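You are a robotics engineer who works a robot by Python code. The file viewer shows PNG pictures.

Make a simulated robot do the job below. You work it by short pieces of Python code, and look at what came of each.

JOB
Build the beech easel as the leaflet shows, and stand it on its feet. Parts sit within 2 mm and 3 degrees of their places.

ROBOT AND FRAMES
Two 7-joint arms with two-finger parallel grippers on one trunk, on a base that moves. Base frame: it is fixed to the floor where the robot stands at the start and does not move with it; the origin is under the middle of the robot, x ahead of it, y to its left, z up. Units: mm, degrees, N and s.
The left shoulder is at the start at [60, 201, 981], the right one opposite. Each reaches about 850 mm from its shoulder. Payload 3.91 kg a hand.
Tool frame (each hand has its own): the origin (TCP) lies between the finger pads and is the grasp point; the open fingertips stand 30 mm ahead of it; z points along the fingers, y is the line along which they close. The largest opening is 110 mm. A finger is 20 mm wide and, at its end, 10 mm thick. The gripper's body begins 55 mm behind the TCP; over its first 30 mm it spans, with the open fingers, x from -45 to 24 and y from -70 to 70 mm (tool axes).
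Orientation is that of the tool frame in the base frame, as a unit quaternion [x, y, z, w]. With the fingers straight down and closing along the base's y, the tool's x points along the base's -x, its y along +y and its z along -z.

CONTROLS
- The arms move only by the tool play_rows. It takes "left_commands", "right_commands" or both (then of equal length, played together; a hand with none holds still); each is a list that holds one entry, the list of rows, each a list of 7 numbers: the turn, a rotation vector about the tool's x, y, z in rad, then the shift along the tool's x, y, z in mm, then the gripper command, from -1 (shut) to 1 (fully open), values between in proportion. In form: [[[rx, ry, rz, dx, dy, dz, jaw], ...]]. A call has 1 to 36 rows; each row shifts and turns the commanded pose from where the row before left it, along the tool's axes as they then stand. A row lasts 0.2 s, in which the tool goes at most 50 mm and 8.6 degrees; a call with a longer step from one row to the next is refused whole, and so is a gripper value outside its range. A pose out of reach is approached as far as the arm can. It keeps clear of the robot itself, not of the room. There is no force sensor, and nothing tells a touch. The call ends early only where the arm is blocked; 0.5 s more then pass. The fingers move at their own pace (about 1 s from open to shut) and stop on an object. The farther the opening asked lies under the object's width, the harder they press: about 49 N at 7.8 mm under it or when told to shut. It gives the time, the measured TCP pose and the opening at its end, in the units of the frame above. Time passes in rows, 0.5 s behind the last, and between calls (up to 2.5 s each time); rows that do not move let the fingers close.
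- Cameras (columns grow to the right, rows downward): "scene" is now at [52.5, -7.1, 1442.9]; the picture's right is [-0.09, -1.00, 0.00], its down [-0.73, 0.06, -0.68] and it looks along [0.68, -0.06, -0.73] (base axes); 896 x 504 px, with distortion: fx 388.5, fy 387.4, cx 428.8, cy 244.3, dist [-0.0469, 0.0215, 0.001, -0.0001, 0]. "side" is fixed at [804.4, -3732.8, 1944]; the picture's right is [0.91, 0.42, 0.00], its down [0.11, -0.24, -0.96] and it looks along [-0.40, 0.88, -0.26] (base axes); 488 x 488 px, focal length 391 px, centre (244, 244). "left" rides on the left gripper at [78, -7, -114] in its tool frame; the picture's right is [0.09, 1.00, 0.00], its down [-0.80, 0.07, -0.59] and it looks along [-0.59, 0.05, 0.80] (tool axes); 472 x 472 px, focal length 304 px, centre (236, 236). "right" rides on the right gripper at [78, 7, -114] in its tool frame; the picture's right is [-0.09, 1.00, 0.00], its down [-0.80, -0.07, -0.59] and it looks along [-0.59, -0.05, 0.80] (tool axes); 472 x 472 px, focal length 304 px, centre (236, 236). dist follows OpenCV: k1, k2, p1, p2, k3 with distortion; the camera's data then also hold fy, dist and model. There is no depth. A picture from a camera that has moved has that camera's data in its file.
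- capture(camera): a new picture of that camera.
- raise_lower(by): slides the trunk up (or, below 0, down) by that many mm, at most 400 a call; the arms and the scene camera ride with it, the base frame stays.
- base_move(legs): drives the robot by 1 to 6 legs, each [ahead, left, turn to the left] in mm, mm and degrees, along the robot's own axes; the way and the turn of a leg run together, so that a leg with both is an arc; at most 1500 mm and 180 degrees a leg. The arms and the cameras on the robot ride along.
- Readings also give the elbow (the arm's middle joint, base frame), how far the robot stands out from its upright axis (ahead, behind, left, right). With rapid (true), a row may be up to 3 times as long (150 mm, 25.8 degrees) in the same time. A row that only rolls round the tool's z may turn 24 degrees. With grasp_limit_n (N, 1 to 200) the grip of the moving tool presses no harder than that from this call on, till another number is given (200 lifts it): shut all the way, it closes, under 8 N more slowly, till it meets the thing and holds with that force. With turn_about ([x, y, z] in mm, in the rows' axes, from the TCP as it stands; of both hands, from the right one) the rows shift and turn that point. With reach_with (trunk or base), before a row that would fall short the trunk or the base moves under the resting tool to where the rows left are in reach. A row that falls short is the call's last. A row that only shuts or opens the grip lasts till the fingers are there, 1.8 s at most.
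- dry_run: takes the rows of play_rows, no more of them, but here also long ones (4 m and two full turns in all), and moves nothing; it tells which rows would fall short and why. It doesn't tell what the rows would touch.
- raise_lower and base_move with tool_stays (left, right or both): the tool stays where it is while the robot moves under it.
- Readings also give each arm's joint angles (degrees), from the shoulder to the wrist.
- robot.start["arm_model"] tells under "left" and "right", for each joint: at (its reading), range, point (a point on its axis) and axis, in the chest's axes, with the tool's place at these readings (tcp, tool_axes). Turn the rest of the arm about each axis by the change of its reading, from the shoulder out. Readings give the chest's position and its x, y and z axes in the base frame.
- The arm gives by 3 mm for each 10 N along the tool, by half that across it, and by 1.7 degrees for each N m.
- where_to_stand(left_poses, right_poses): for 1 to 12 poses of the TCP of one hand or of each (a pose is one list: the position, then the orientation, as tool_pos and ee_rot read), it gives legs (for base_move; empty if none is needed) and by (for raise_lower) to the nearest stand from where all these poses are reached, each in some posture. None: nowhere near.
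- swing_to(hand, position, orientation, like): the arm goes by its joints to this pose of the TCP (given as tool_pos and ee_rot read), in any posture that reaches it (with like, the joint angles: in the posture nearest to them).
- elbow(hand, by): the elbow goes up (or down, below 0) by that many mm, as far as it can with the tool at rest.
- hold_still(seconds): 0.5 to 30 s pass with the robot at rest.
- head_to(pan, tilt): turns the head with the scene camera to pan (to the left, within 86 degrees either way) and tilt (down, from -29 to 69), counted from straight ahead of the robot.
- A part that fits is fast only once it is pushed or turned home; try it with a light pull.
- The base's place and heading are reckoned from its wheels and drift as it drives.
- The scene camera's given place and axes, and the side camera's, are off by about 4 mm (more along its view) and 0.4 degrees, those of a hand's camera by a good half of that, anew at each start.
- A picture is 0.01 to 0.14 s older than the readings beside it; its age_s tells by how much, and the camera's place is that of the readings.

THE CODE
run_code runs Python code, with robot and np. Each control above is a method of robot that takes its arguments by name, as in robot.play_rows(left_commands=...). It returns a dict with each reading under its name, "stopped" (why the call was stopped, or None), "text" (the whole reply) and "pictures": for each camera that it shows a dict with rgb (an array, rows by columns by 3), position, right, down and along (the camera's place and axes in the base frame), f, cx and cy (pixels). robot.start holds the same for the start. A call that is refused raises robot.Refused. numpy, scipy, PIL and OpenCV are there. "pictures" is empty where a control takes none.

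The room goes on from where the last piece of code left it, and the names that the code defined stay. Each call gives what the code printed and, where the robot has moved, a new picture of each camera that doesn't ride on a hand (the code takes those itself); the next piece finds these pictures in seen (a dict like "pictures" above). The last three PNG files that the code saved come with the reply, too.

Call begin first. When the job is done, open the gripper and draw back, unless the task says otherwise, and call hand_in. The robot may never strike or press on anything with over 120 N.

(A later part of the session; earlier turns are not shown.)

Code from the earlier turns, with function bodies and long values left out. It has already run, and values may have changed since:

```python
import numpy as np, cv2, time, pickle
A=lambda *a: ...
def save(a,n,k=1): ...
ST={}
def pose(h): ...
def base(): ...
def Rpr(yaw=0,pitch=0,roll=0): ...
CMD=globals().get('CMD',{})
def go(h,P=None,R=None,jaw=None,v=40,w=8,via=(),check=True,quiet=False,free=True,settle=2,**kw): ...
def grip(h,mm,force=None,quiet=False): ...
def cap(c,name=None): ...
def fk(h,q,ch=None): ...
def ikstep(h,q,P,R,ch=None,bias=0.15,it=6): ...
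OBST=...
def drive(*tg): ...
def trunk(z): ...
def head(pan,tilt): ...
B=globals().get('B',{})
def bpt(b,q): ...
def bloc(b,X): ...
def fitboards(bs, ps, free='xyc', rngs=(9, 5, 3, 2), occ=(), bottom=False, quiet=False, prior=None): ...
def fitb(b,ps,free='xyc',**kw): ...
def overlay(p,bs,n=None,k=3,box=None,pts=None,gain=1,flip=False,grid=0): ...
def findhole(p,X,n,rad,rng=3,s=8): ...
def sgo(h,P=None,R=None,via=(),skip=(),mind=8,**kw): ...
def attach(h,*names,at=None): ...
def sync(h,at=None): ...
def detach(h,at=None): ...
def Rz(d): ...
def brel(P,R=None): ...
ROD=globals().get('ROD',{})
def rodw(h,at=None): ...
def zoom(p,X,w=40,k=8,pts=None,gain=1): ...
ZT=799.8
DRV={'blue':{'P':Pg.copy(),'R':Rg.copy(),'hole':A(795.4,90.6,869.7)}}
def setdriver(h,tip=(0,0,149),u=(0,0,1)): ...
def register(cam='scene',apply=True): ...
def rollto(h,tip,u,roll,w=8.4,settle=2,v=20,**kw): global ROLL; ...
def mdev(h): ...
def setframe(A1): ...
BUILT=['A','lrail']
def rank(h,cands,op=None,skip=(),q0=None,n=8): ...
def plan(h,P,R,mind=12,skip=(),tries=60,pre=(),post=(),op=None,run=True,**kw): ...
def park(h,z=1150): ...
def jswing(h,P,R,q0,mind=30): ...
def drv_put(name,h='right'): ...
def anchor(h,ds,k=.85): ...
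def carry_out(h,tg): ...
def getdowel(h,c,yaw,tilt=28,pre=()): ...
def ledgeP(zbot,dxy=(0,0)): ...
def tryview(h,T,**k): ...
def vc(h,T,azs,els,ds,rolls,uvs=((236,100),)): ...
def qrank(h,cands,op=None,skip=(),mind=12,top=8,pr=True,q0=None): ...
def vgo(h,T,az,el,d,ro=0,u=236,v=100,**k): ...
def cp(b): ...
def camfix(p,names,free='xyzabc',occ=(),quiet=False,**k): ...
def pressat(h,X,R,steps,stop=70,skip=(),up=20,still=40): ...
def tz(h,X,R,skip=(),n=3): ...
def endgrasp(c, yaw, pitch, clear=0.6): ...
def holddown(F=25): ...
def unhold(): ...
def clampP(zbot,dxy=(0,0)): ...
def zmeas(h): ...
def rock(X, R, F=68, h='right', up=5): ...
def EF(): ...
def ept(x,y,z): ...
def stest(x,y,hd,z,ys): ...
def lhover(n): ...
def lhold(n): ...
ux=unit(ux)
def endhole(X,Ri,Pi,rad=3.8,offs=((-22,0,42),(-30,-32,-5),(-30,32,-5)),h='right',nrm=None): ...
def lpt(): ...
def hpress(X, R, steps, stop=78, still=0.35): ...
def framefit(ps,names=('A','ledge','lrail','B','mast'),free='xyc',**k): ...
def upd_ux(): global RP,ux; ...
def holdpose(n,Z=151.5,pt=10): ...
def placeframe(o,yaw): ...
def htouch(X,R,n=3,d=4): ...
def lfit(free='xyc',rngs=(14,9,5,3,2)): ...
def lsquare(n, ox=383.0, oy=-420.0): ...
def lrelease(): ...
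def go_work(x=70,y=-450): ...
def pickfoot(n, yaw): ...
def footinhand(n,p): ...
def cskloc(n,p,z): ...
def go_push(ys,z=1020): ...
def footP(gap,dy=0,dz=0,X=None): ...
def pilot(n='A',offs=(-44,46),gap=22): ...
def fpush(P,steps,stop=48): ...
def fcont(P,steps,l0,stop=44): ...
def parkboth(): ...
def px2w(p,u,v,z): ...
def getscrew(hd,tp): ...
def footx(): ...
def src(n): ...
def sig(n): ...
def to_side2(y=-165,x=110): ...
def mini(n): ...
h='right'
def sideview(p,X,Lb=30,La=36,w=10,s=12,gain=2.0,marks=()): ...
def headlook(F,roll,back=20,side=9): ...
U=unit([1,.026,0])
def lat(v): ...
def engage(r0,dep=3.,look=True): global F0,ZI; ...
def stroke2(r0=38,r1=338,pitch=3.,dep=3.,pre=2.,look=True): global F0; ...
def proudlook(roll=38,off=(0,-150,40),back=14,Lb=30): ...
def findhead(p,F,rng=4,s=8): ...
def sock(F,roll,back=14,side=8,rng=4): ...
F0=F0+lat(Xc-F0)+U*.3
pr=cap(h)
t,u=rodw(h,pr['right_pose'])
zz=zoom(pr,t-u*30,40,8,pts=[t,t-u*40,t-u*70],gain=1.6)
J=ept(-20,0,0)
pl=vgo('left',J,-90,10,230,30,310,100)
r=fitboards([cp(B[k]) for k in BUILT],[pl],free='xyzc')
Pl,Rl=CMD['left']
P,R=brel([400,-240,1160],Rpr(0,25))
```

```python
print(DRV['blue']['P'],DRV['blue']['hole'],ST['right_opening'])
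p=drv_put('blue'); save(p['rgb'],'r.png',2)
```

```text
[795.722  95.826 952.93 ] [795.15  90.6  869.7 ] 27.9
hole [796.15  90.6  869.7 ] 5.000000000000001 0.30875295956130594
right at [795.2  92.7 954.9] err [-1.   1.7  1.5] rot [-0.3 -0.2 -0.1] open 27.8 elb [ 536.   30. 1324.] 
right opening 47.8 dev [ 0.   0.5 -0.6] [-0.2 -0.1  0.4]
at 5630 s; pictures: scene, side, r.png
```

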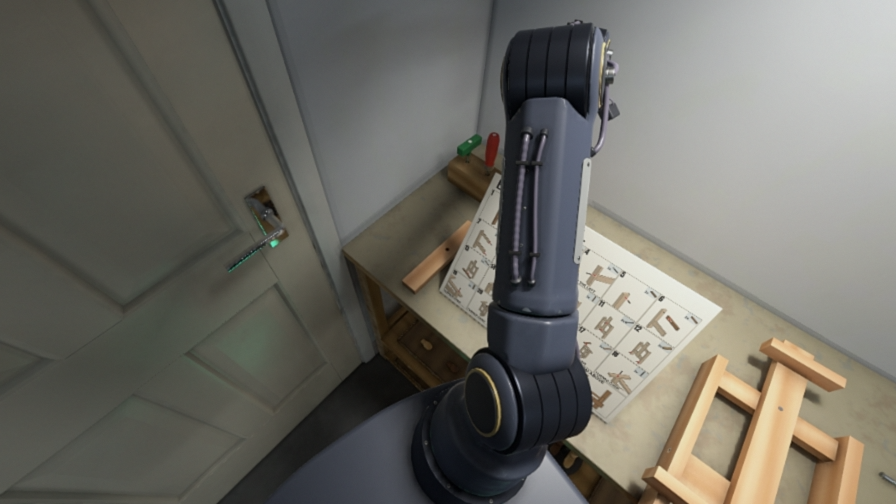

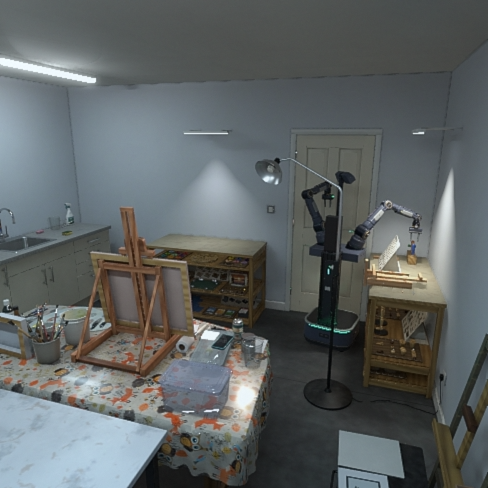

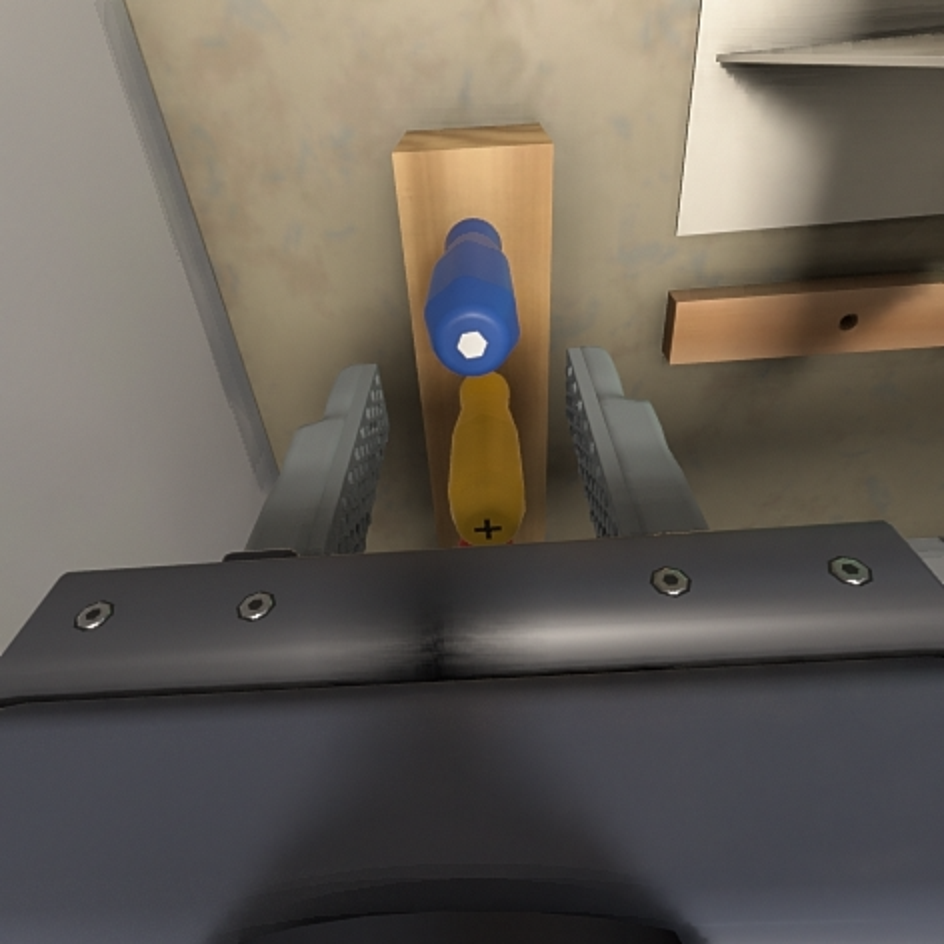

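```python
B['f2']['d']=A([237.6,40.05,20.]); B['f2']['c'][2]=ZT+10
_=plan(h,A([560,240,1130]),Rpr(10,5),op=48,pre=[(A([790,90,1180]),Rpr(85,5))],mind=20)
_=plan(h,A([590,235,1000]),Rpr(0,0),op=48,mind=20); anchor(h,[mdev(h)],.7)
p=cap(h); b=fitb(cp(B['f2']),[p],free='xyc'); overlay(p,[b],'o.png',k=2)
r=findhole(p,bpt(b,[15,0,10]),A([0,0,1.]),3.9,rng=6); print('csk',bloc(b,r[0]),r[1:3]); B['f2']=b
cands=[((x,pt),A([x,b['c'][1],ZT+33]),Rpr(0,pt)) for x in (470,485,500,515,530) for pt in (0,10,20,30)]
_=rank(h,cands,op=56,skip=('table','f2'),n=20)
```

```text
plan right try 0 {}
plan right try 0 {}
fit xyc [-0.72 -0.1   0.03] n 36 inl 0.89 c [563.  172.6 809.8] d [237.6  40.   20. ] ax [ 1.    -0.002  0.   ]
csk [16.374  0.378 10.   ] (np.float64(3.3), np.float64(0.31552143866674215))
right (470, 0) 0.0 {'leaflet': (8, 'hand'), 'rib1': (64, 'hand'), 'door': (132, 'hand')} [6, 48, -14, 111, -30, 18, 91] [472, 74, 1334]
right (470, 10) 0.0 {'leaflet': (6, 'hand'), 'rib1': (65, 'hand'), 'door': (132, 'hand')} [-5, 52, -21, 114, -52, 16, 120] [425, 98, 1337]
right (470, 20) 0.0 {'leaflet': (6, 'hand'), 'rib1': (68, 'hand'), 'handle': (125, 'hand')} [-8, 54, -18, 115, -79, 25, 151] [412, 108, 1330]
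right (470, 30) 0.0 {'leaflet': (6, 'hand'), 'rib1': (72, 'hand'), 'handle': (110, 'hand')} [-10, 58, -15, 116, -89, 37, 164] [397, 123, 1317]
right (485, 0) 0.0 {'leaflet': (1, 'hand'), 'rib1': (64, 'hand'), 'door': (132, 'hand')} [8, 48, -13, 110, -30, 19, 88] [482, 69, 1332]
right (485, 10) 0.0 {'leaflet': (1, 'hand'), 'rib1': (64, 'hand'), 'door': (132, 'hand')} [-3, 51, -21, 113, -51, 17, 116] [436, 93, 1336]
right (485, 20) 0.0 {'leaflet': (1, 'hand'), 'rib1': (65, 'hand'), 'door': (132, 'hand')} [-6, 54, -20, 115, -79, 24, 148] [417, 106, 1330]
right (485, 30) 0.0 {'leaflet': (1, 'hand'), 'rib1': (67, 'hand'), 'handle': (120, 'hand')} [-5, 57, -12, 115, -92, 38, 163] [421, 116, 1315]
right (500, 0) 0.0 {'leaflet': (1, 'hand'), 'rib1': (64, 'hand'), 'door': (132, 'hand')} [11, 48, -12, 108, -29, 21, 85] [491, 63, 1330]
right (500, 10) 0.0 {'leaflet': (1, 'hand'), 'rib1': (64, 'hand'), 'door': (132, 'hand')} [0, 50, -20, 112, -51, 17, 113] [449, 88, 1335]
right (500, 20) 0.0 {'leaflet': (1, 'hand'), 'rib1': (64, 'hand'), 'door': (132, 'hand')} [-5, 53, -21, 114, -78, 23, 145] [424, 104, 1330]
right (500, 30) 0.0 {'leaflet': (1, 'hand'), 'rib1': (64, 'hand'), 'handle': (130, 'hand')} [-1, 56, -11, 114, -93, 39, 161] [438, 110, 1313]
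right (515, 0) 0.0 {'leaflet': (-2, 'hand'), 'rib1': (64, 'hand'), 'door': (132, 'hand')} [13, 47, -12, 107, -28, 22, 83] [500, 58, 1328]
right (515, 10) 0.0 {'leaflet': (1, 'hand'), 'rib1': (64, 'hand'), 'door': (132, 'hand')} [3, 50, -19, 110, -50, 18, 110] [460, 83, 1333]
right (515, 20) 0.0 {'leaflet': (-2, 'hand'), 'rib1': (64, 'hand'), 'door': (132, 'hand')} [-3, 53, -21, 113, -77, 22, 142] [433, 101, 1329]
right (515, 30) 0.0 {'leaflet': (-3, 'hand'), 'rib1': (64, 'hand'), 'door': (132, 'hand')} [1, 55, -11, 114, -94, 39, 160] [449, 105, 1313]
right (530, 0) 0.0 {'leaflet': (-3, 'hand'), 'rib1': (64, 'hand'), 'door': (132, 'hand')} [15, 47, -11, 105, -28, 23, 80] [509, 53, 1325]
right (530, 10) 0.0 {'leaflet': (-3, 'hand'), 'rib1': (64, 'hand'), 'door': (132, 'hand')} [5, 49, -19, 109, -49, 18, 107] [471, 78, 1331]
right (530, 20) 0.0 {'leaflet': (-3, 'hand'), 'rib1': (64, 'hand'), 'door': (132, 'hand')} [-1, 52, -21, 111, -77, 22, 139] [443, 97, 1328]
right (530, 30) 0.0 {'leaflet': (-3, 'hand'), 'rib1': (64, 'hand'), 'door': (132, 'hand')} [3, 54, -12, 113, -95, 38, 158] [457, 101, 1313]
at 5636 s; pictures: scene, side, o.png
```

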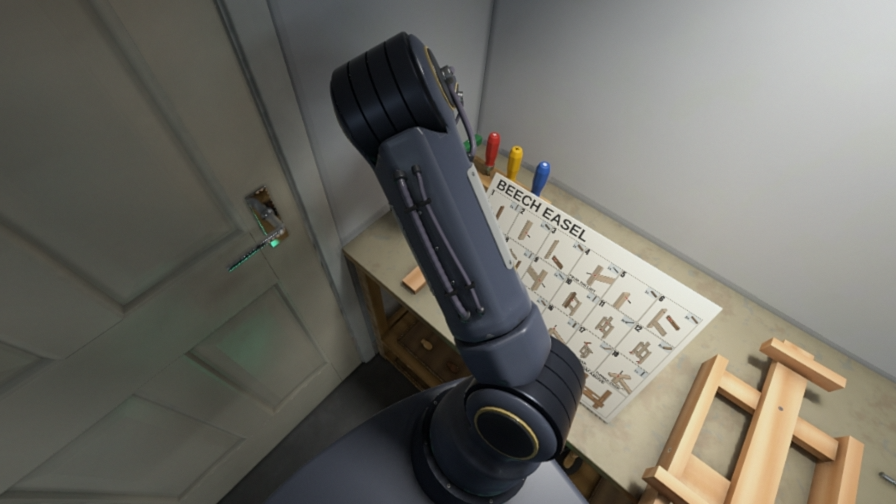

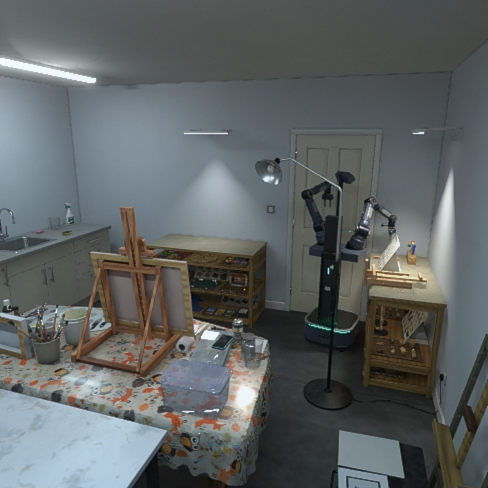

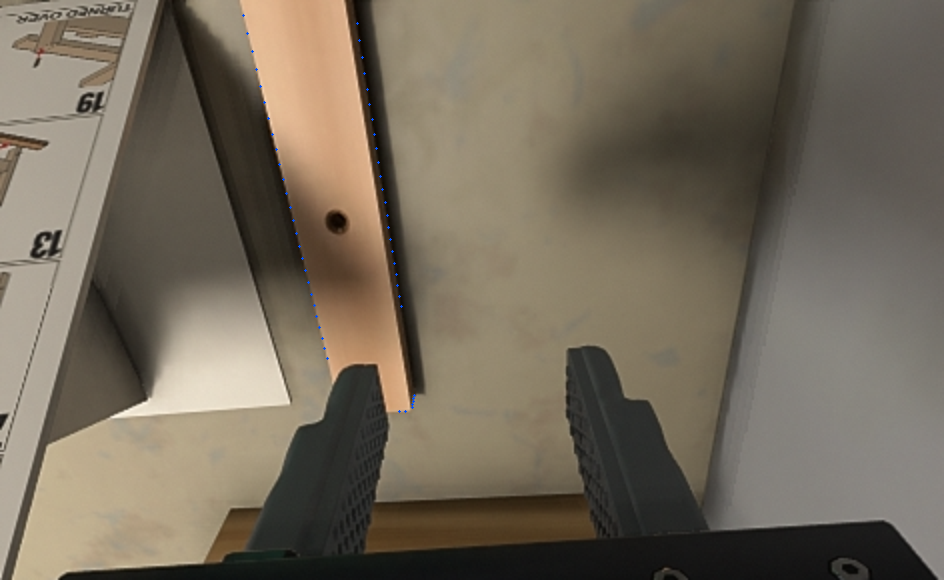

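```python
print(OBST['leaflet'])
cands=[((x,pt),A([x,b['c'][1],ZT+33]),Rpr(0,pt)) for x in (452,457,462) for pt in (0,10,20)]
_=rank(h,cands,op=54,skip=('table','f2'),n=20)
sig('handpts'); mini('handboxes')
```

```text
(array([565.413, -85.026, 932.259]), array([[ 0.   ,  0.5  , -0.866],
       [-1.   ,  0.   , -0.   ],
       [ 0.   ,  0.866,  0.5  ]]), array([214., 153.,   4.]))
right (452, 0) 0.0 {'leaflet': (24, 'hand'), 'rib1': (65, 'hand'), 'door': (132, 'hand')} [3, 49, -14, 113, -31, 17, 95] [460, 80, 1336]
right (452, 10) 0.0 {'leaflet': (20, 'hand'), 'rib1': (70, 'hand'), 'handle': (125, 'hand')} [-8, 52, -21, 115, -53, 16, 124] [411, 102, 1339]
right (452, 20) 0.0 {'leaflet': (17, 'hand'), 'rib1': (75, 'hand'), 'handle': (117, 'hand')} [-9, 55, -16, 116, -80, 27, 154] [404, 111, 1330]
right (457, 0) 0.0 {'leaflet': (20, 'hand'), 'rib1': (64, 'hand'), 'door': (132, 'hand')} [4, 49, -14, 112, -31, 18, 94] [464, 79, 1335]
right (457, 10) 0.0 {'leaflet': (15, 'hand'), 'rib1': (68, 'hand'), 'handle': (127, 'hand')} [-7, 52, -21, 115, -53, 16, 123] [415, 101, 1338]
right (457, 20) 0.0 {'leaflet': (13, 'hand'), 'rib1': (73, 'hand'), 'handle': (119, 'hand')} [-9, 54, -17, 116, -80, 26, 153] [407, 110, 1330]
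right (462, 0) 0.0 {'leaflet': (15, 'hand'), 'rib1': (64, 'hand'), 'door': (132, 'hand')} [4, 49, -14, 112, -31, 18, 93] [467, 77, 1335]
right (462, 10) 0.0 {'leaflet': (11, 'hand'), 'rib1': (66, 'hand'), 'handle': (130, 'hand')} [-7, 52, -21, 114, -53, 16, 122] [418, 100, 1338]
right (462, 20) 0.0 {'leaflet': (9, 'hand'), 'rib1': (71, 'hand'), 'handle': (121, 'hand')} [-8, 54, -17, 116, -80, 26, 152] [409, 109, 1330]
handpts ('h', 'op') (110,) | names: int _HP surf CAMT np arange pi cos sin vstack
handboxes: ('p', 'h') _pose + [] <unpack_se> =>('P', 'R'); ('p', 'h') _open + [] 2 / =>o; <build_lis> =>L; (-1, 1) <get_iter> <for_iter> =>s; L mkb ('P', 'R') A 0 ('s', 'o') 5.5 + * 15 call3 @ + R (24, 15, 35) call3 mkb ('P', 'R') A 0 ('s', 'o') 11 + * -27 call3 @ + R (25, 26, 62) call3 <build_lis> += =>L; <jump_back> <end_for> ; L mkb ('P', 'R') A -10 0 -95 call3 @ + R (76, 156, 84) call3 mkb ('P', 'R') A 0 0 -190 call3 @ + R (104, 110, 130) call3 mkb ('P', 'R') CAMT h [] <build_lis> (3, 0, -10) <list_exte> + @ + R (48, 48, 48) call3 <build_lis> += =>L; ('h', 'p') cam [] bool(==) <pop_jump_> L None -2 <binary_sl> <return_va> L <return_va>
at 5636 s; pictures: none, as the robot has not moved
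```

```python
grip(h,56,quiet=True)
X=A([457,b['c'][1]+.2,ZT+33]); Rf=Rpr(0,0)
sgo(h,X+A([-5,0,90]),Rf,via=[(A([470,230,980]),Rf)],quiet=True,mind=14); anchor(h,[mdev(h)],.7)
p=cap(h); b=fitb(cp(B['f2']),[p],free='xyc'); overlay(p,[b],'o.png',k=2); B['f2']=b
e=bpt(b,[-118.8,0,0]); print(e); X=A([e[0]+12,e[1],ZT+33])
sgo(h,X+A([0,0,8]),Rf,v=15,mind=5,skip=('table','f2'),quiet=True); go(h,X,Rf,v=4)
grip(h,0,force=200); attach(h,'f2')
go(h,X+A([0,0,8]),Rf,v=5,quiet=True); go(h,X+A([0,65,8]),Rf,v=15,quiet=True)
ps=cap('scene'); sync(h); p=cap(h); overlay(p,[B['f2']],'o2.png',k=2)
go(h,X+A([0,65,.5]),Rf,v=4); grip(h,58); detach(h)
go(h,X+A([0,65,90]),Rf,v=25,quiet=True); print(B['f2'])
```

```text
fit xyc [ 2.59 -0.85 -0.21] n 61 inl 0.98 c [565.5 171.7 809.8] d [237.6  40.   20. ] ax [ 1.    -0.006  0.   ]
[446.75  172.416 809.8  ]
right at [457.6 171.8 832. ] err [-1.2 -0.6 -0.8] rot [0.  0.  0.2] open 56.0 elb [ 355.  122. 1330.] 
right opening 39.2 dev [-0.7  0.5  1.6] [-0.1  0.   0.1]
right at [458.6 237.9 833.8] err [-0.1  0.5  0.5] rot [0.  0.2 0.2] open 39.0 elb [ 327.  142. 1309.] 
right opening 58.0 dev [0.  1.4 0.2] [-0.1  0.2  0.1]
{'c': array([565.69 , 236.899, 810.471]), 'R': array([[ 1.   ,  0.006,  0.   ],
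       [-0.006,  1.   , -0.   ],
       [-0.   ,  0.   ,  1.   ]]), 'd': array([237.6 ,  40.05,  20.  ])}
at 5650 s; pictures: scene, side, o.png, o2.png
```

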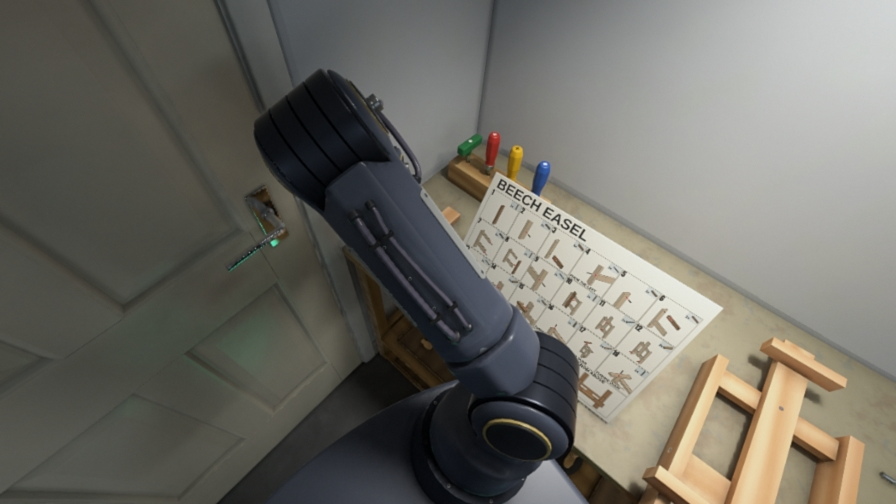

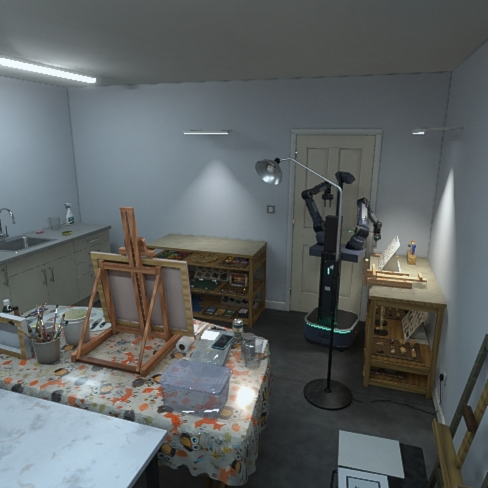

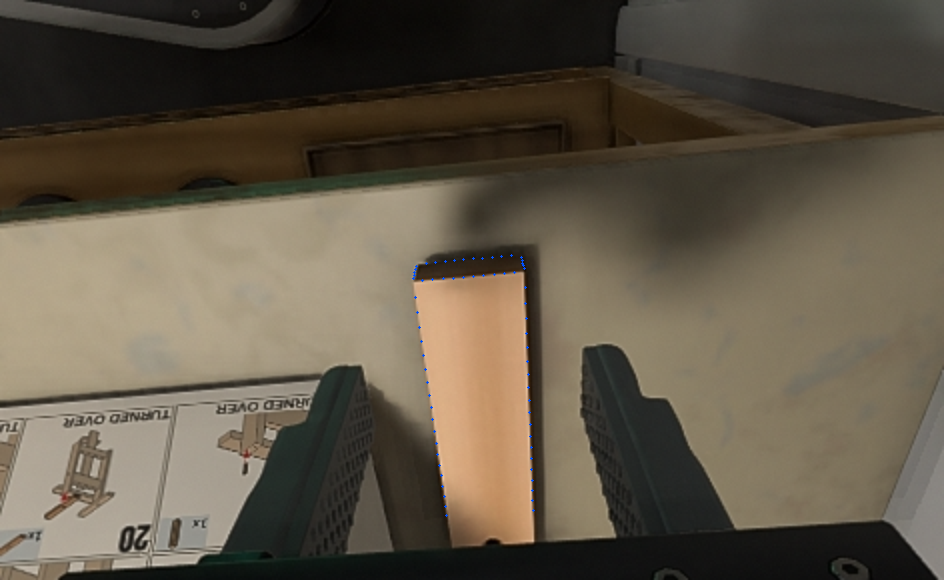

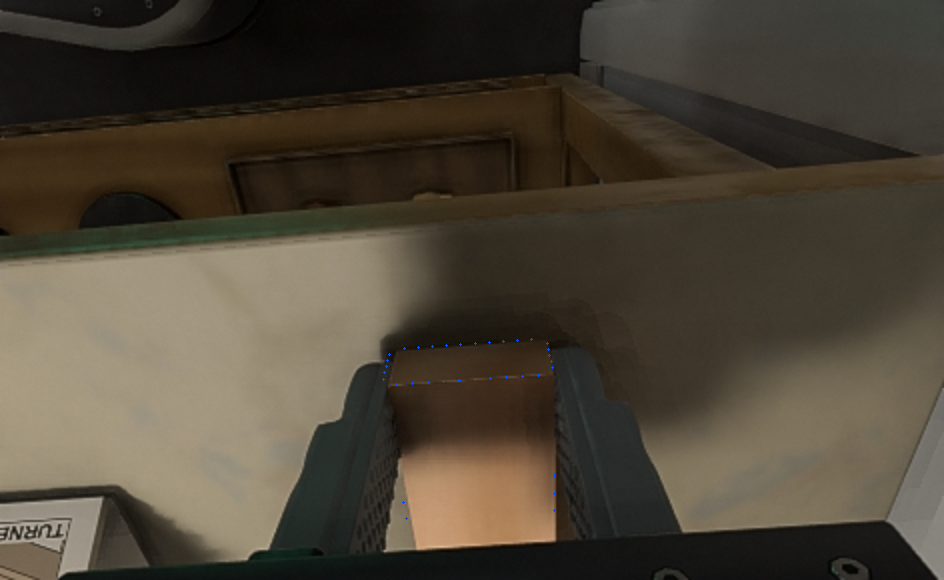

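```python
B['f2']['c'][2]=ZT+10; B['f2']['R']=B['f2']['R']@Rz(180)
c=B['f2']['c']
sgo(h,A([c[0],c[1]+5,ZT+125]),Rf,quiet=True,mind=15); anchor(h,[mdev(h)],.7)
p=cap(h); b=fitb(cp(B['f2']),[p],free='xyc'); r=findhole(p,bpt(b,[-15,0,10]),A([0,0,1.]),3.9,rng=6); lc=bloc(b,r[0]); print('csk',lc)
b['c']=b['c']+b['R'][:,0]*(lc[0]+15); B['f2']=b; overlay(p,[b],'o.png',k=2,pts=[r[0]])
yaw=np.degrees(np.arctan2(-b['R'][1,0],-b['R'][0,0])); Rf=Rpr(yaw,0); X=A([b['c'][0],b['c'][1],ZT+33]); print(yaw,X)
sgo(h,X+A([0,0,8]),Rf,v=20,mind=5,skip=('table','f2'),quiet=True); go(h,X,Rf,v=4)
grip(h,0,force=200); attach(h,'f2')
go(h,X+A([0,0,15]),Rf,v=8,quiet=True)
sgo(h,A([540,250,1000]),Rpr(0,3),quiet=True,mind=10)
carry_out(h,brel([400,-240,1270],Rpr(0,25))); print(ST['right_opening'],ST['right_joint angles'],ST['right_elbow'])
```

```text
fit xyc [-0.26  0.91  0.09] n 69 inl 1.0 c [565.4 237.8 809.8] d [237.6  40.   20. ] ax [-1.     0.004  0.001]
csk [-13.876   0.13    9.999]
-0.2578043015184555 [564.308 237.815 832.8  ]
right at [566.1 237.  833.4] err [ 1.8 -0.8  0.6] rot [ 0.  0. -0.] open 58.0 elb [ 393.  144. 1282.] 
right opening 39.3 dev [ 0.3  2.3 -1.7] [ 0.  0. -0.]
plan right try 0 {}
[-33.3, 52.5, -66.6, 92.9, 29.8, 52.8, 42.7] [ 305.   83. 1373.] {}
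[-56.7, 39.1, -79.9, 92.3, 13.9, 64.8, 36.8] [ 268.  -17. 1441.] {}
[-117.3, 23.6, -123.6, 102.3, 3.2, 63.5, -9.0] [ 298. -208. 1465.] {}
39.3 [-117.3, 23.6, -123.6, 102.3, 3.2, 63.5, -9.0] [320.3, -150.1, 1464.6]
at 5662 s; pictures: scene, side, o.png
```

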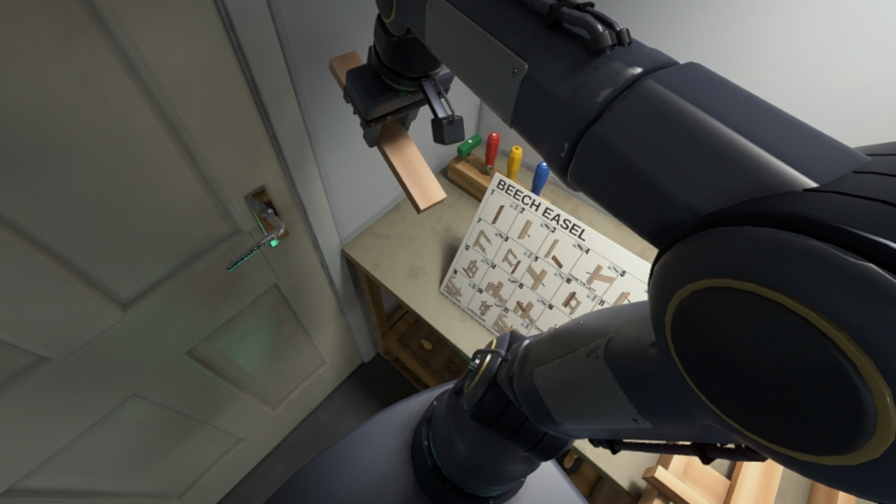

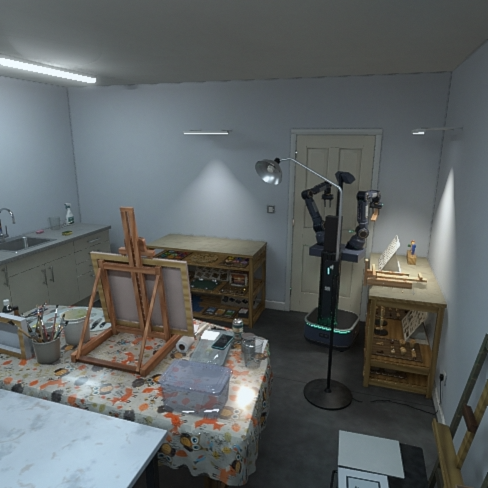

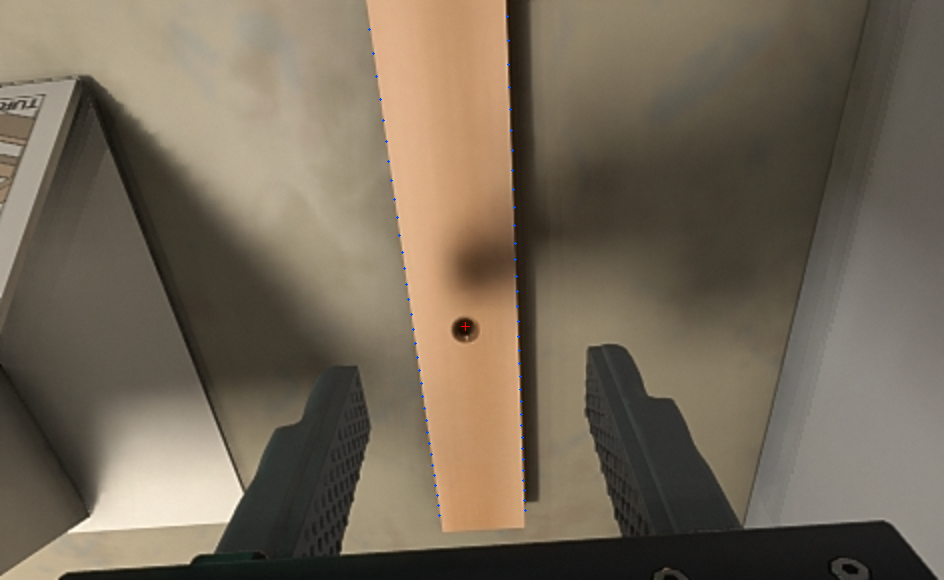

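```python
drive((-40,-175,75)); drive((-90,-300,0))
P,R=brel([400,-240,1270],Rpr(0,25))
sync(h); jswing(h,P,R,A([11.9,-8.9,24.7,101.5,-21.7,66.5,14.0]),mind=40)
drive((60,-450,0)); head(0,52); register(); print(base())
ps=cap('scene'); r=fitboards([cp(B[k]) for k in BUILT],[ps],free='xyc'); setframe(r[0]); upd_ux(); overlay(ps,r,'o.png',k=3)
```

```text
base (array([ -41.7, -172.9]), np.float64(75.39), 1131.5)
base (array([ -90.2, -301.2]), np.float64(1.09), 1132.8)
jswing [ 12.  -9.  24. 101. -21.  67.  13.] 0.0 {}
Traceback (most recent call last):
  File "code490", line 3, in <module>
    sync(h); jswing(h,P,R,A([11.9,-8.9,24.7,101.5,-21.7,66.5,14.0]),mind=40)
             ~~~~~~^^^^^^^^^^^^^^^^^^^^^^^^^^^^^^^^^^^^^^^^^^^^^^^^^^^^^^^^^
  File "code163", line 10, in jswing
    r=upd(robot.swing_to(hand=h,position=toB(P).tolist(),orientation=quat(WB['R'].T@R),like=q.tolist()))
          ~~~~~~~~~~~~~~^^^^^^^^^^^^^^^^^^^^^^^^^^^^^^^^^^^^^^^^^^^^^^^^^^^^^^^^^^^^^^^^^^^^^^^^^^^^^^^
Refused: it found no way there; nothing moved
at 5670 s; pictures: scene, side
```

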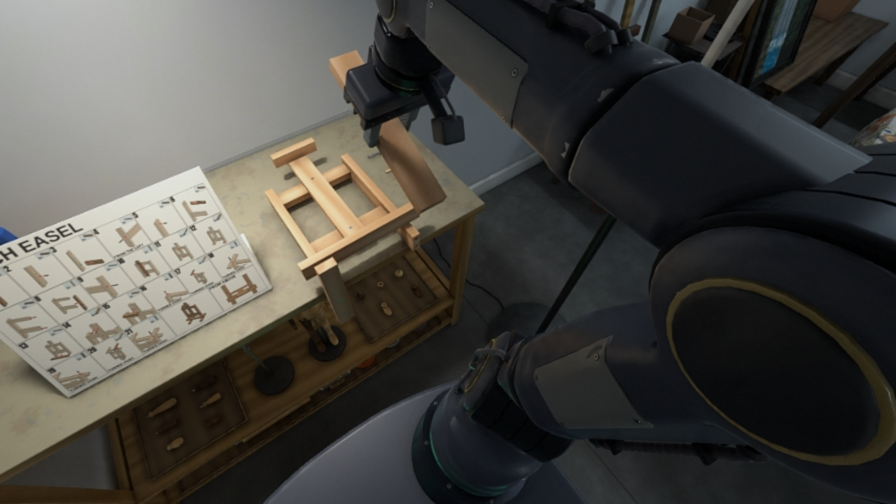

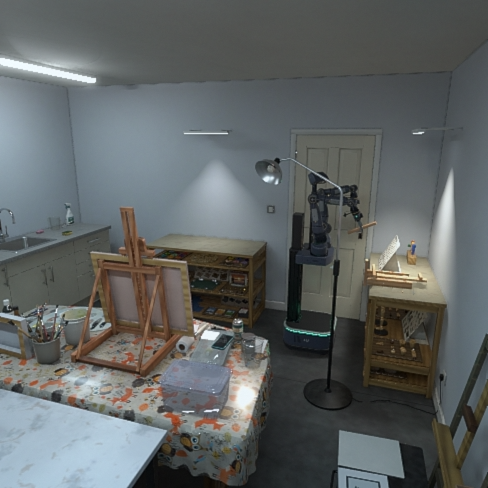

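```python
qa=A(ST['right_joint angles']); qb=A([11.9,-8.9,24.7,101.5,-21.7,66.5,14.0])
for t in (.25,.5,.75,1.):
    q,e,_=ikstep(h,qa+(qb-qa)*t,P,R,it=60,bias=0); print(t,q.round(0),round(e,2),fk(h,q)[2][1].round(0) if 0 else '')
P2,R2=brel([520,-260,1200],Rpr(0,25))
for q1 in (-100,-70,-40,-10,10):
    q,e,_=ikstep(h,A([q1,20,q1*1.0,90,0,65,0.]),P2,R2,it=60,bias=0); print(q1,q.round(0),round(e,2))
```

```text
0.25 [-109.   27. -121.  101.   10.   64.  -15.] 0.0 
0.5 [-68. -12. -43. 101. -37.  74.  27.] 0.0 
0.75 [-25.  -8.  -7. 101. -28.  69.  19.] 0.0 
1.0 [ 12.  -9.  24. 101. -21.  67.  13.] 0.0 
-100 [-55.  23. -67.  91.   7.  51. -13.] 0.0
-70 [-54.  22. -66.  91.   5.  51. -12.] 0.0
-40 [-40.  16. -44.  91.  -9.  51.  -1.] 0.0
-10 [-17.  12. -15.  91. -21.  53.   8.] 0.0
10 [ -0.  12.   5.  91. -27.  55.  12.] 0.0
at 5670 s; pictures: none, as the robot has not moved
```

```python
sgo(h,P2,R2,mind=60); print(ST['right_joint angles'])
jswing(h,P2,R2,A([0,12,5,91,-27,55,12.]),mind=60)
sgo(h,P,R,mind=60); print(ST['right_joint angles'])
drive((60,-450,0)); head(0,52); register(); print(base())
ps=cap('scene'); r=fitboards([cp(B[k]) for k in BUILT],[ps],free='xyc'); setframe(r[0]); upd_ux(); overlay(ps,r,'o.png',k=3)
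```

```text
right at [ 434.7 -552.6 1200.7] err [ 0.  -1.3  0.7] rot [-0.1 -0.2 -0.1] open 39.3 elb [  47. -495. 1462.] 
[-57.4, 24.2, -71.3, 91.6, 9.6, 51.4, -14.8]
jswing [ -0.  12.   5.  91. -27.  55.  12.] 0.0 {}
None [-1.9, 11.8, 3.3, 91.5, -25.8, 54.9, 11.2] 39.3
right at [ 313.8 -533.4 1269.6] err [-0.5  0.1 -0.4] rot [-0.1  0.2 -0.2] open 39.3 elb [ -71. -622. 1444.] 
[-7.4, -8.7, 7.9, 101.7, -25.2, 68.3, 16.9]
base (array([  63.6, -451. ]), np.float64(-0.01), 1132.7)
register n 273 shift [-4.04  3.17 -1.63] med res 0.23
register n 273 shift [-0.12  0.18 -0.02] med res 0.23
(array([  59.4, -447.6]), np.float64(-1.66), 1132.7)
fit xyc [1.21 0.77 0.07] n 676 inl 0.96 c [ 558.6 -406.9  827.6] d [339.4  56.   20. ] ax [1.    0.022 0.   ]
at 5681 s; pictures: scene, side
```

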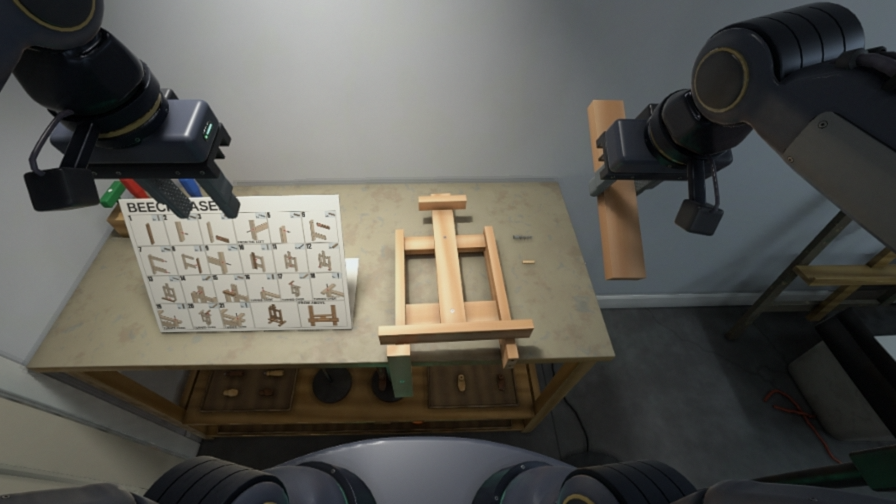

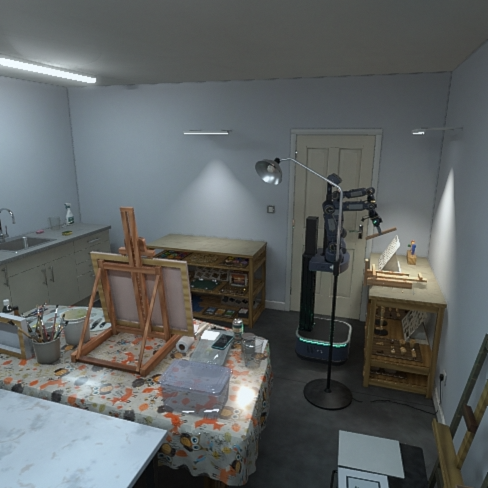

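```python
Rf=Rpr(-90,0); X=A([520,-783,ZT+33])
_=plan(h,X+A([0,0,130]),Rf,mind=25); anchor(h,[mdev(h)],.7); print(ST['right_joint angles'])
sgo(h,X+A([0,0,8]),Rf,v=20,mind=5,skip=('table',),quiet=True); anchor(h,[mdev(h)],.5)
go(h,X+A([0,0,0.]),Rf,v=3,free=False); grip(h,58); detach(h); B['f2']['c'][2]=ZT+10
go(h,X+A([0,0,100]),Rf,v=25,quiet=True); print(B['f2'])
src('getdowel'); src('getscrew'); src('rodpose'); mini('dowel_in')
```

```text
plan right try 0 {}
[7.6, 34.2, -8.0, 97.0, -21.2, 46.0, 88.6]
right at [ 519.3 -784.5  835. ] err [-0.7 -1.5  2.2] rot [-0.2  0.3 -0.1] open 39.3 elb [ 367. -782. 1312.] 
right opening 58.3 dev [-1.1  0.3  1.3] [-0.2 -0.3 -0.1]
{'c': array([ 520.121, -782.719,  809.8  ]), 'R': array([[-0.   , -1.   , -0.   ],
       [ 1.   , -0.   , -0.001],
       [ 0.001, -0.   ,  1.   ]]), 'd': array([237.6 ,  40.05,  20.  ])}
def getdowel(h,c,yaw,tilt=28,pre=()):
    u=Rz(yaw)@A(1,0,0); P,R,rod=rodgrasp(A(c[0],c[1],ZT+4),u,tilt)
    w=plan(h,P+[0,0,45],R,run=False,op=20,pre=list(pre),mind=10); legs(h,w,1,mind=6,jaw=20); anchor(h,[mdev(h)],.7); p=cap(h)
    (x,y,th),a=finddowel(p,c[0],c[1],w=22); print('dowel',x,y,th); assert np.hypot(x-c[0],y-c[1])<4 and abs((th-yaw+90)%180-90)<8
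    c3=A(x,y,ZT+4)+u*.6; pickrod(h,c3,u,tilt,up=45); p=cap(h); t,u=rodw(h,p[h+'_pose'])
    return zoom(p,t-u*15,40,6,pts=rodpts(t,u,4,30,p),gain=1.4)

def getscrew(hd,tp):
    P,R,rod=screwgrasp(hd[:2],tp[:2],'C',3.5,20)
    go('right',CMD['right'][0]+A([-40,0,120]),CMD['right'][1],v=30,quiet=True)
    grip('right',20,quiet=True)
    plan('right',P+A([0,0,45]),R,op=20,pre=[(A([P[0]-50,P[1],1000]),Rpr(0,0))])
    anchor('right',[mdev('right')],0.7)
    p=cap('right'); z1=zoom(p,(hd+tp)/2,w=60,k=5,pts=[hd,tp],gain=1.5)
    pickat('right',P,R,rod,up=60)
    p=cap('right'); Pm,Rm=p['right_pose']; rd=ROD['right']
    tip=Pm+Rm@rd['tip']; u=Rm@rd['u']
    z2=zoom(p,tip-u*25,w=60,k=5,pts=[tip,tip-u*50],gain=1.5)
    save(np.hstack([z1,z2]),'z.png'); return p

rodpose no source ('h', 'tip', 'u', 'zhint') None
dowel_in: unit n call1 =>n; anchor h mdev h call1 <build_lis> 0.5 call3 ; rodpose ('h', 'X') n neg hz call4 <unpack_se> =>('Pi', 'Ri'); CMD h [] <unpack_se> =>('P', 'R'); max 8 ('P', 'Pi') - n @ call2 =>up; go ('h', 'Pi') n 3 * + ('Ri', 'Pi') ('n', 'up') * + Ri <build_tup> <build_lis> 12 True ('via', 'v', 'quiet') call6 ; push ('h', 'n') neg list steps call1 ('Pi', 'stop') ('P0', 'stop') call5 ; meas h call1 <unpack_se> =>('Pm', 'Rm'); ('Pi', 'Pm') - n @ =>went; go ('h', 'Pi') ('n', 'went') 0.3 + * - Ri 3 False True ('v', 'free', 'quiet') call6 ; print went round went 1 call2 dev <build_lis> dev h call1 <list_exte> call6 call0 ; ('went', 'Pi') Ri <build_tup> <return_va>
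at 5691 s; pictures: scene, side
```

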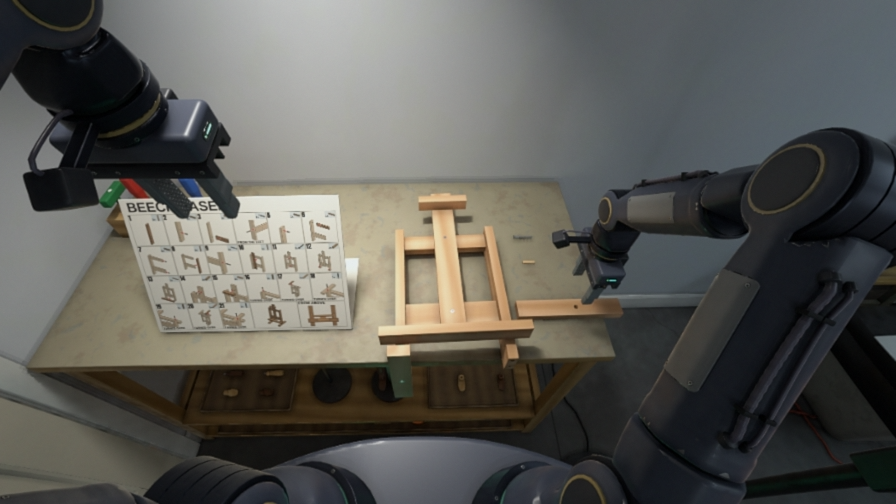

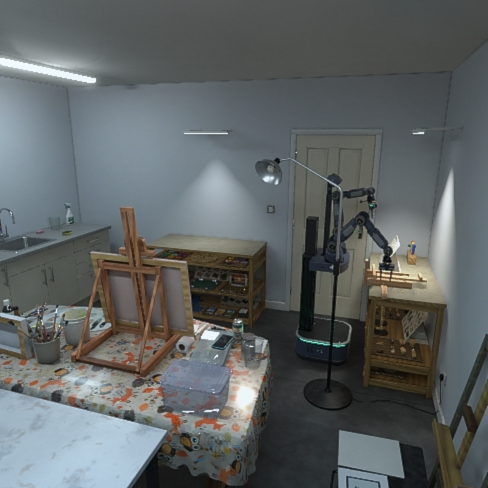

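```python
_=plan(h,A([560,-760,1020]),Rpr(0,0),mind=25)
z=getdowel('right',A([660,-720]),90,pre=[(A([620,-780,960]),Rpr(70,10))])
save(z,'z.png'); print(ST['right_opening'],ROD['right'],ST['right_joint angles'])
```

```text
plan right try 0 {}
plan right try 0 {}
[32.3, 49.8, 31.4, 73.5, -38.3, 61.2, -65.3] [ 325. -864. 1290.] {}
[34.5, 71.2, 40.0, 53.0, -32.7, 68.5, -95.5] [ 368. -865. 1175.] {}
dowel 658.0 -719.5 90.0
right at [ 658.2 -738.8  836.3] err [ 0.2  0.4 -0.7] rot [ 0.1 -0.4  0.3] open 20.5 elb [ 375. -867. 1149.] DEVIATES
pick dev [ 0.8 -1.1  0.5] width 6.2 6.2
6.2 {'tip': array([-18.366,   0.   ,  40.552]), 'u': array([-0.883,  0.   ,  0.469]), 'L': 30, 'r': 4} [34.8, 70.7, 40.4, 53.8, -32.9, 68.3, -95.5]
at 5702 s; pictures: scene, side, z.png
```

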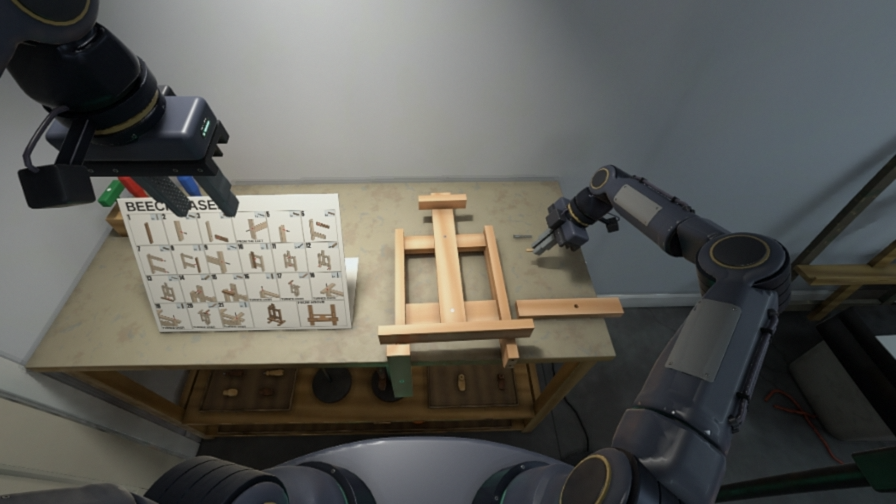

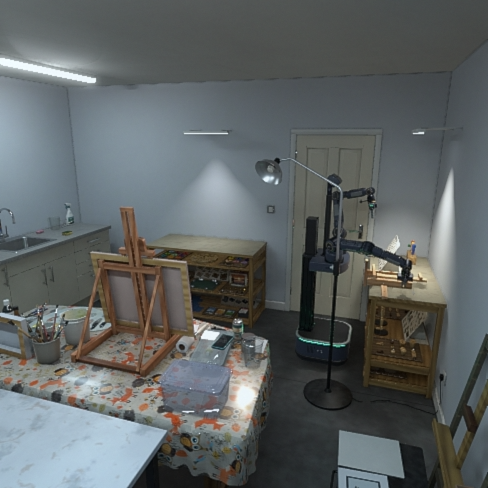

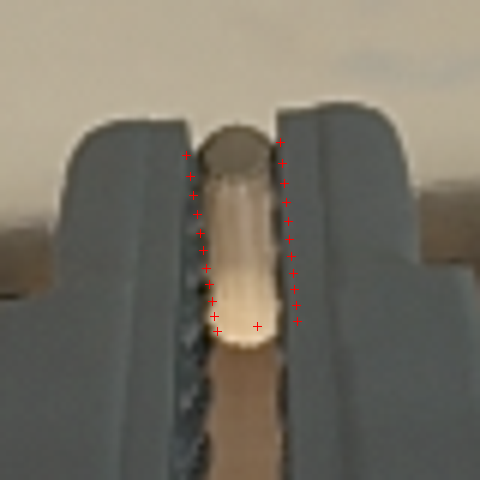

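```python
_=plan(h,A([600,-770,1020]),Rpr(40,10),mind=20)
park('right'); print(ST['right_opening'],pose('right')[0],pose('left')[0])
go_push(-629)
ps=cap('scene'); r=fitboards([cp(B[k]) for k in BUILT],[ps],free='xyc'); setframe(r[0]); upd_ux(); overlay(ps,r,'o.png',k=3); print(EF()[0],ux)
```

```text
plan right try 0 {}
plan right try 0 {}
right home None [-8.5, -10.2, 6.0, 112.8, -21.6, 73.5, 18.3]
6.2 [ 382.41  -687.017 1200.   ] [ 392.765 -226.84  1311.8  ]
base (array([-152.4, -295.9]), np.float64(-51.66), 1132.7)
plan left try 0 {}
register n 225 shift [ 2.52 -3.8  -0.41] med res 0.1
register n 221 shift [ 0.02 -0.06  0.01] med res 0.07
(array([-149.9, -299.8]), np.float64(-52.16), 1019.8)
fit xyc [ 1.36 -0.72 -0.01] n 612 inl 0.96 c [ 559.9 -407.7  827.6] d [339.4  56.   20. ] ax [1.    0.022 0.   ]
[ 390.203 -421.358  827.6  ] [1.    0.022 0.   ]
at 5722 s; pictures: scene, side
```

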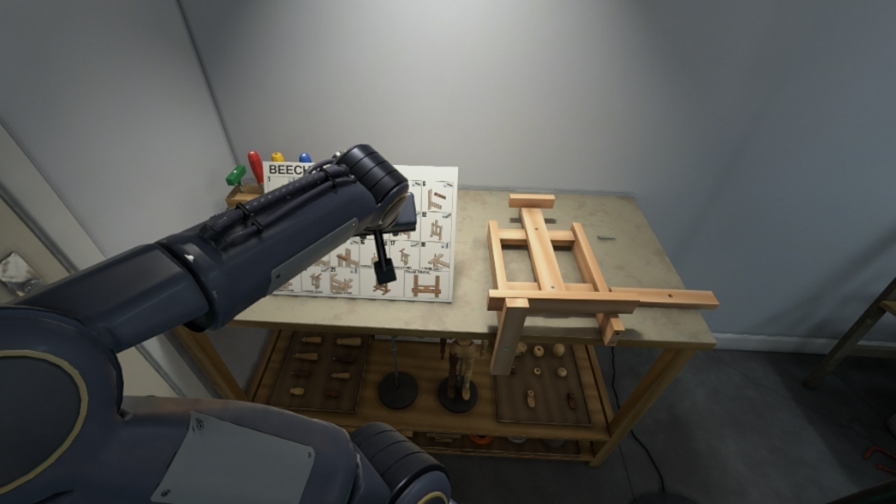

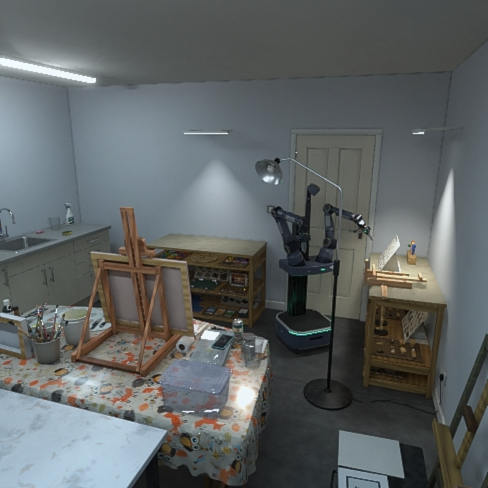

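```python
r=lhover('B'); setframe(r[0]); upd_ux()
pl=cap('left'); b=fitb(cp(B['f2']),[pl,cap('scene')],free='xyc'); B['f2']=b
overlay(pl,[B[k] for k in BUILT]+[b],'o.png',k=2)
X,Rh=holdpose('B'); print(X,bpt(b,[118.8,0,0]))
for op in (44,36,32): _=rank('left',[((op,),X,Rh)],op=op,skip=('B',))
```

```text
plan left try 0 {}
fit xyc [-0.71 -0.59  0.  ] n 268 inl 0.97 c [ 559.2 -408.3  827.6] d [339.4  56.   20. ] ax [1.    0.022 0.   ]
fit xyc [ 2.43 -3.03  0.03] n 165 inl 0.92 c [ 522.5 -785.7  809.8] d [237.6  40.   20. ] ax [-0.001  1.     0.001]
[ 545.509 -627.908  842.6  ] [ 522.463 -666.948  809.867]
left (44,) 0.0 {'lrail': (3, 'hand'), 'f2': (7, 'hand'), 'table': (12, 'hand')} [8, 66, -5, 37, -24, 67, 51] [304, -411, 1132]
left (36,) 0.0 {'lrail': (3, 'hand'), 'f2': (11, 'hand'), 'table': (12, 'hand')} [8, 66, -5, 37, -24, 67, 51] [304, -411, 1132]
left (32,) 0.0 {'lrail': (3, 'hand'), 'table': (12, 'hand'), 'f2': (12, 'hand')} [8, 66, -5, 37, -24, 67, 51] [304, -411, 1132]
at 5727 s; pictures: scene, side, o.png
```

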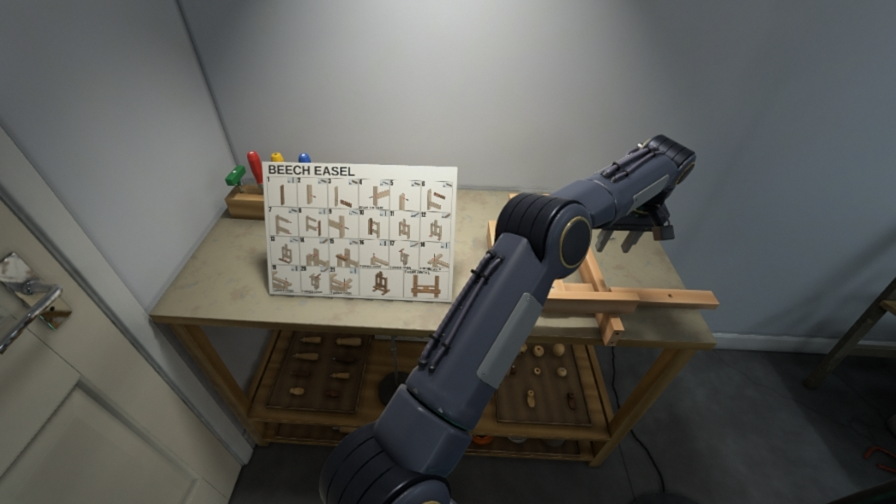

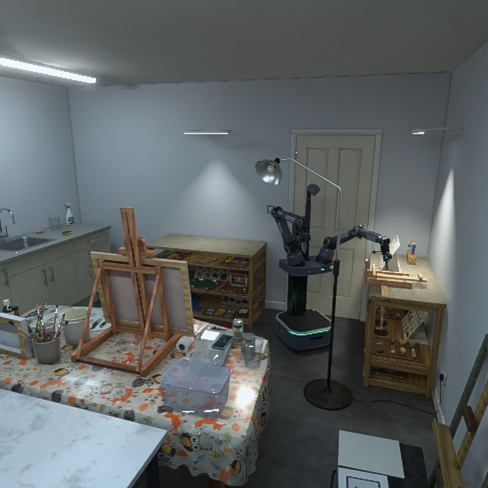

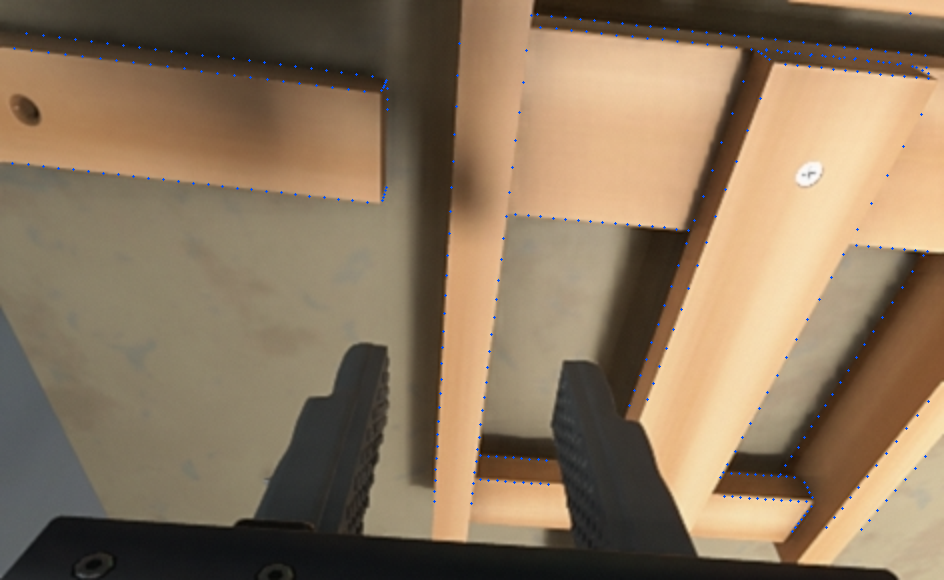

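```python
grip('left',36,quiet=True)
def lrelease(op=36):
    grip('left',op)
    Pc,Rc=CMD['left'][0].copy(),CMD['left'][1].copy()
    go('left',Pc-Rc[:,2]*50,Rc,v=15,quiet=True)
    go('left',Pc-Rc[:,2]*50+A([-20,0,110]),Rc,v=30,quiet=True)
def lhold(n):
    X,Rh=holdpose(n)
    sgo('left',X-Rh[:,2]*50,Rh,v=25,mind=5,quiet=True,skip=(n,)); anchor('left',[mdev('left')],.7)
    sgo('left',X,Rh,v=12,mind=2,skip=(n,))
    grip('left',0,force=200)
    return X,Rh
lhold('B'); lsquare('B',382,-420)
```

```text
left at [ 546.3 -627.9  843.1] err [0.8 0.  0.5] rot [-0.2  0.2 -0. ] open 35.8 elb [ 308. -403. 1134.] 
left opening 19.6 dev [0.2 0.4 0.7] [0.3 0.2 0. ]
left at [ 535.  -628.3  843.1] err [2.5 0.8 0.4] rot [ 0.5 -0.1  0.2] open 19.6 elb [ 303. -405. 1144.] 
left at [ 535.  -628.3  843.1] err [1.3 0.8 0.4] rot [ 0.5 -0.1 -0.6] open 19.6 elb [ 304. -403. 1143.] 
fit xyc [ 4.15 -0.54 -0.83] n 423 inl 0.81 c [ 555.8 -410.5  827.6] d [339.4  56.   20. ] ax [ 1.    -0.015  0.   ]
origin [ 385.72  -418.077  827.6  ] yaw -0.83
at 5736 s; pictures: scene, side, o.png
```

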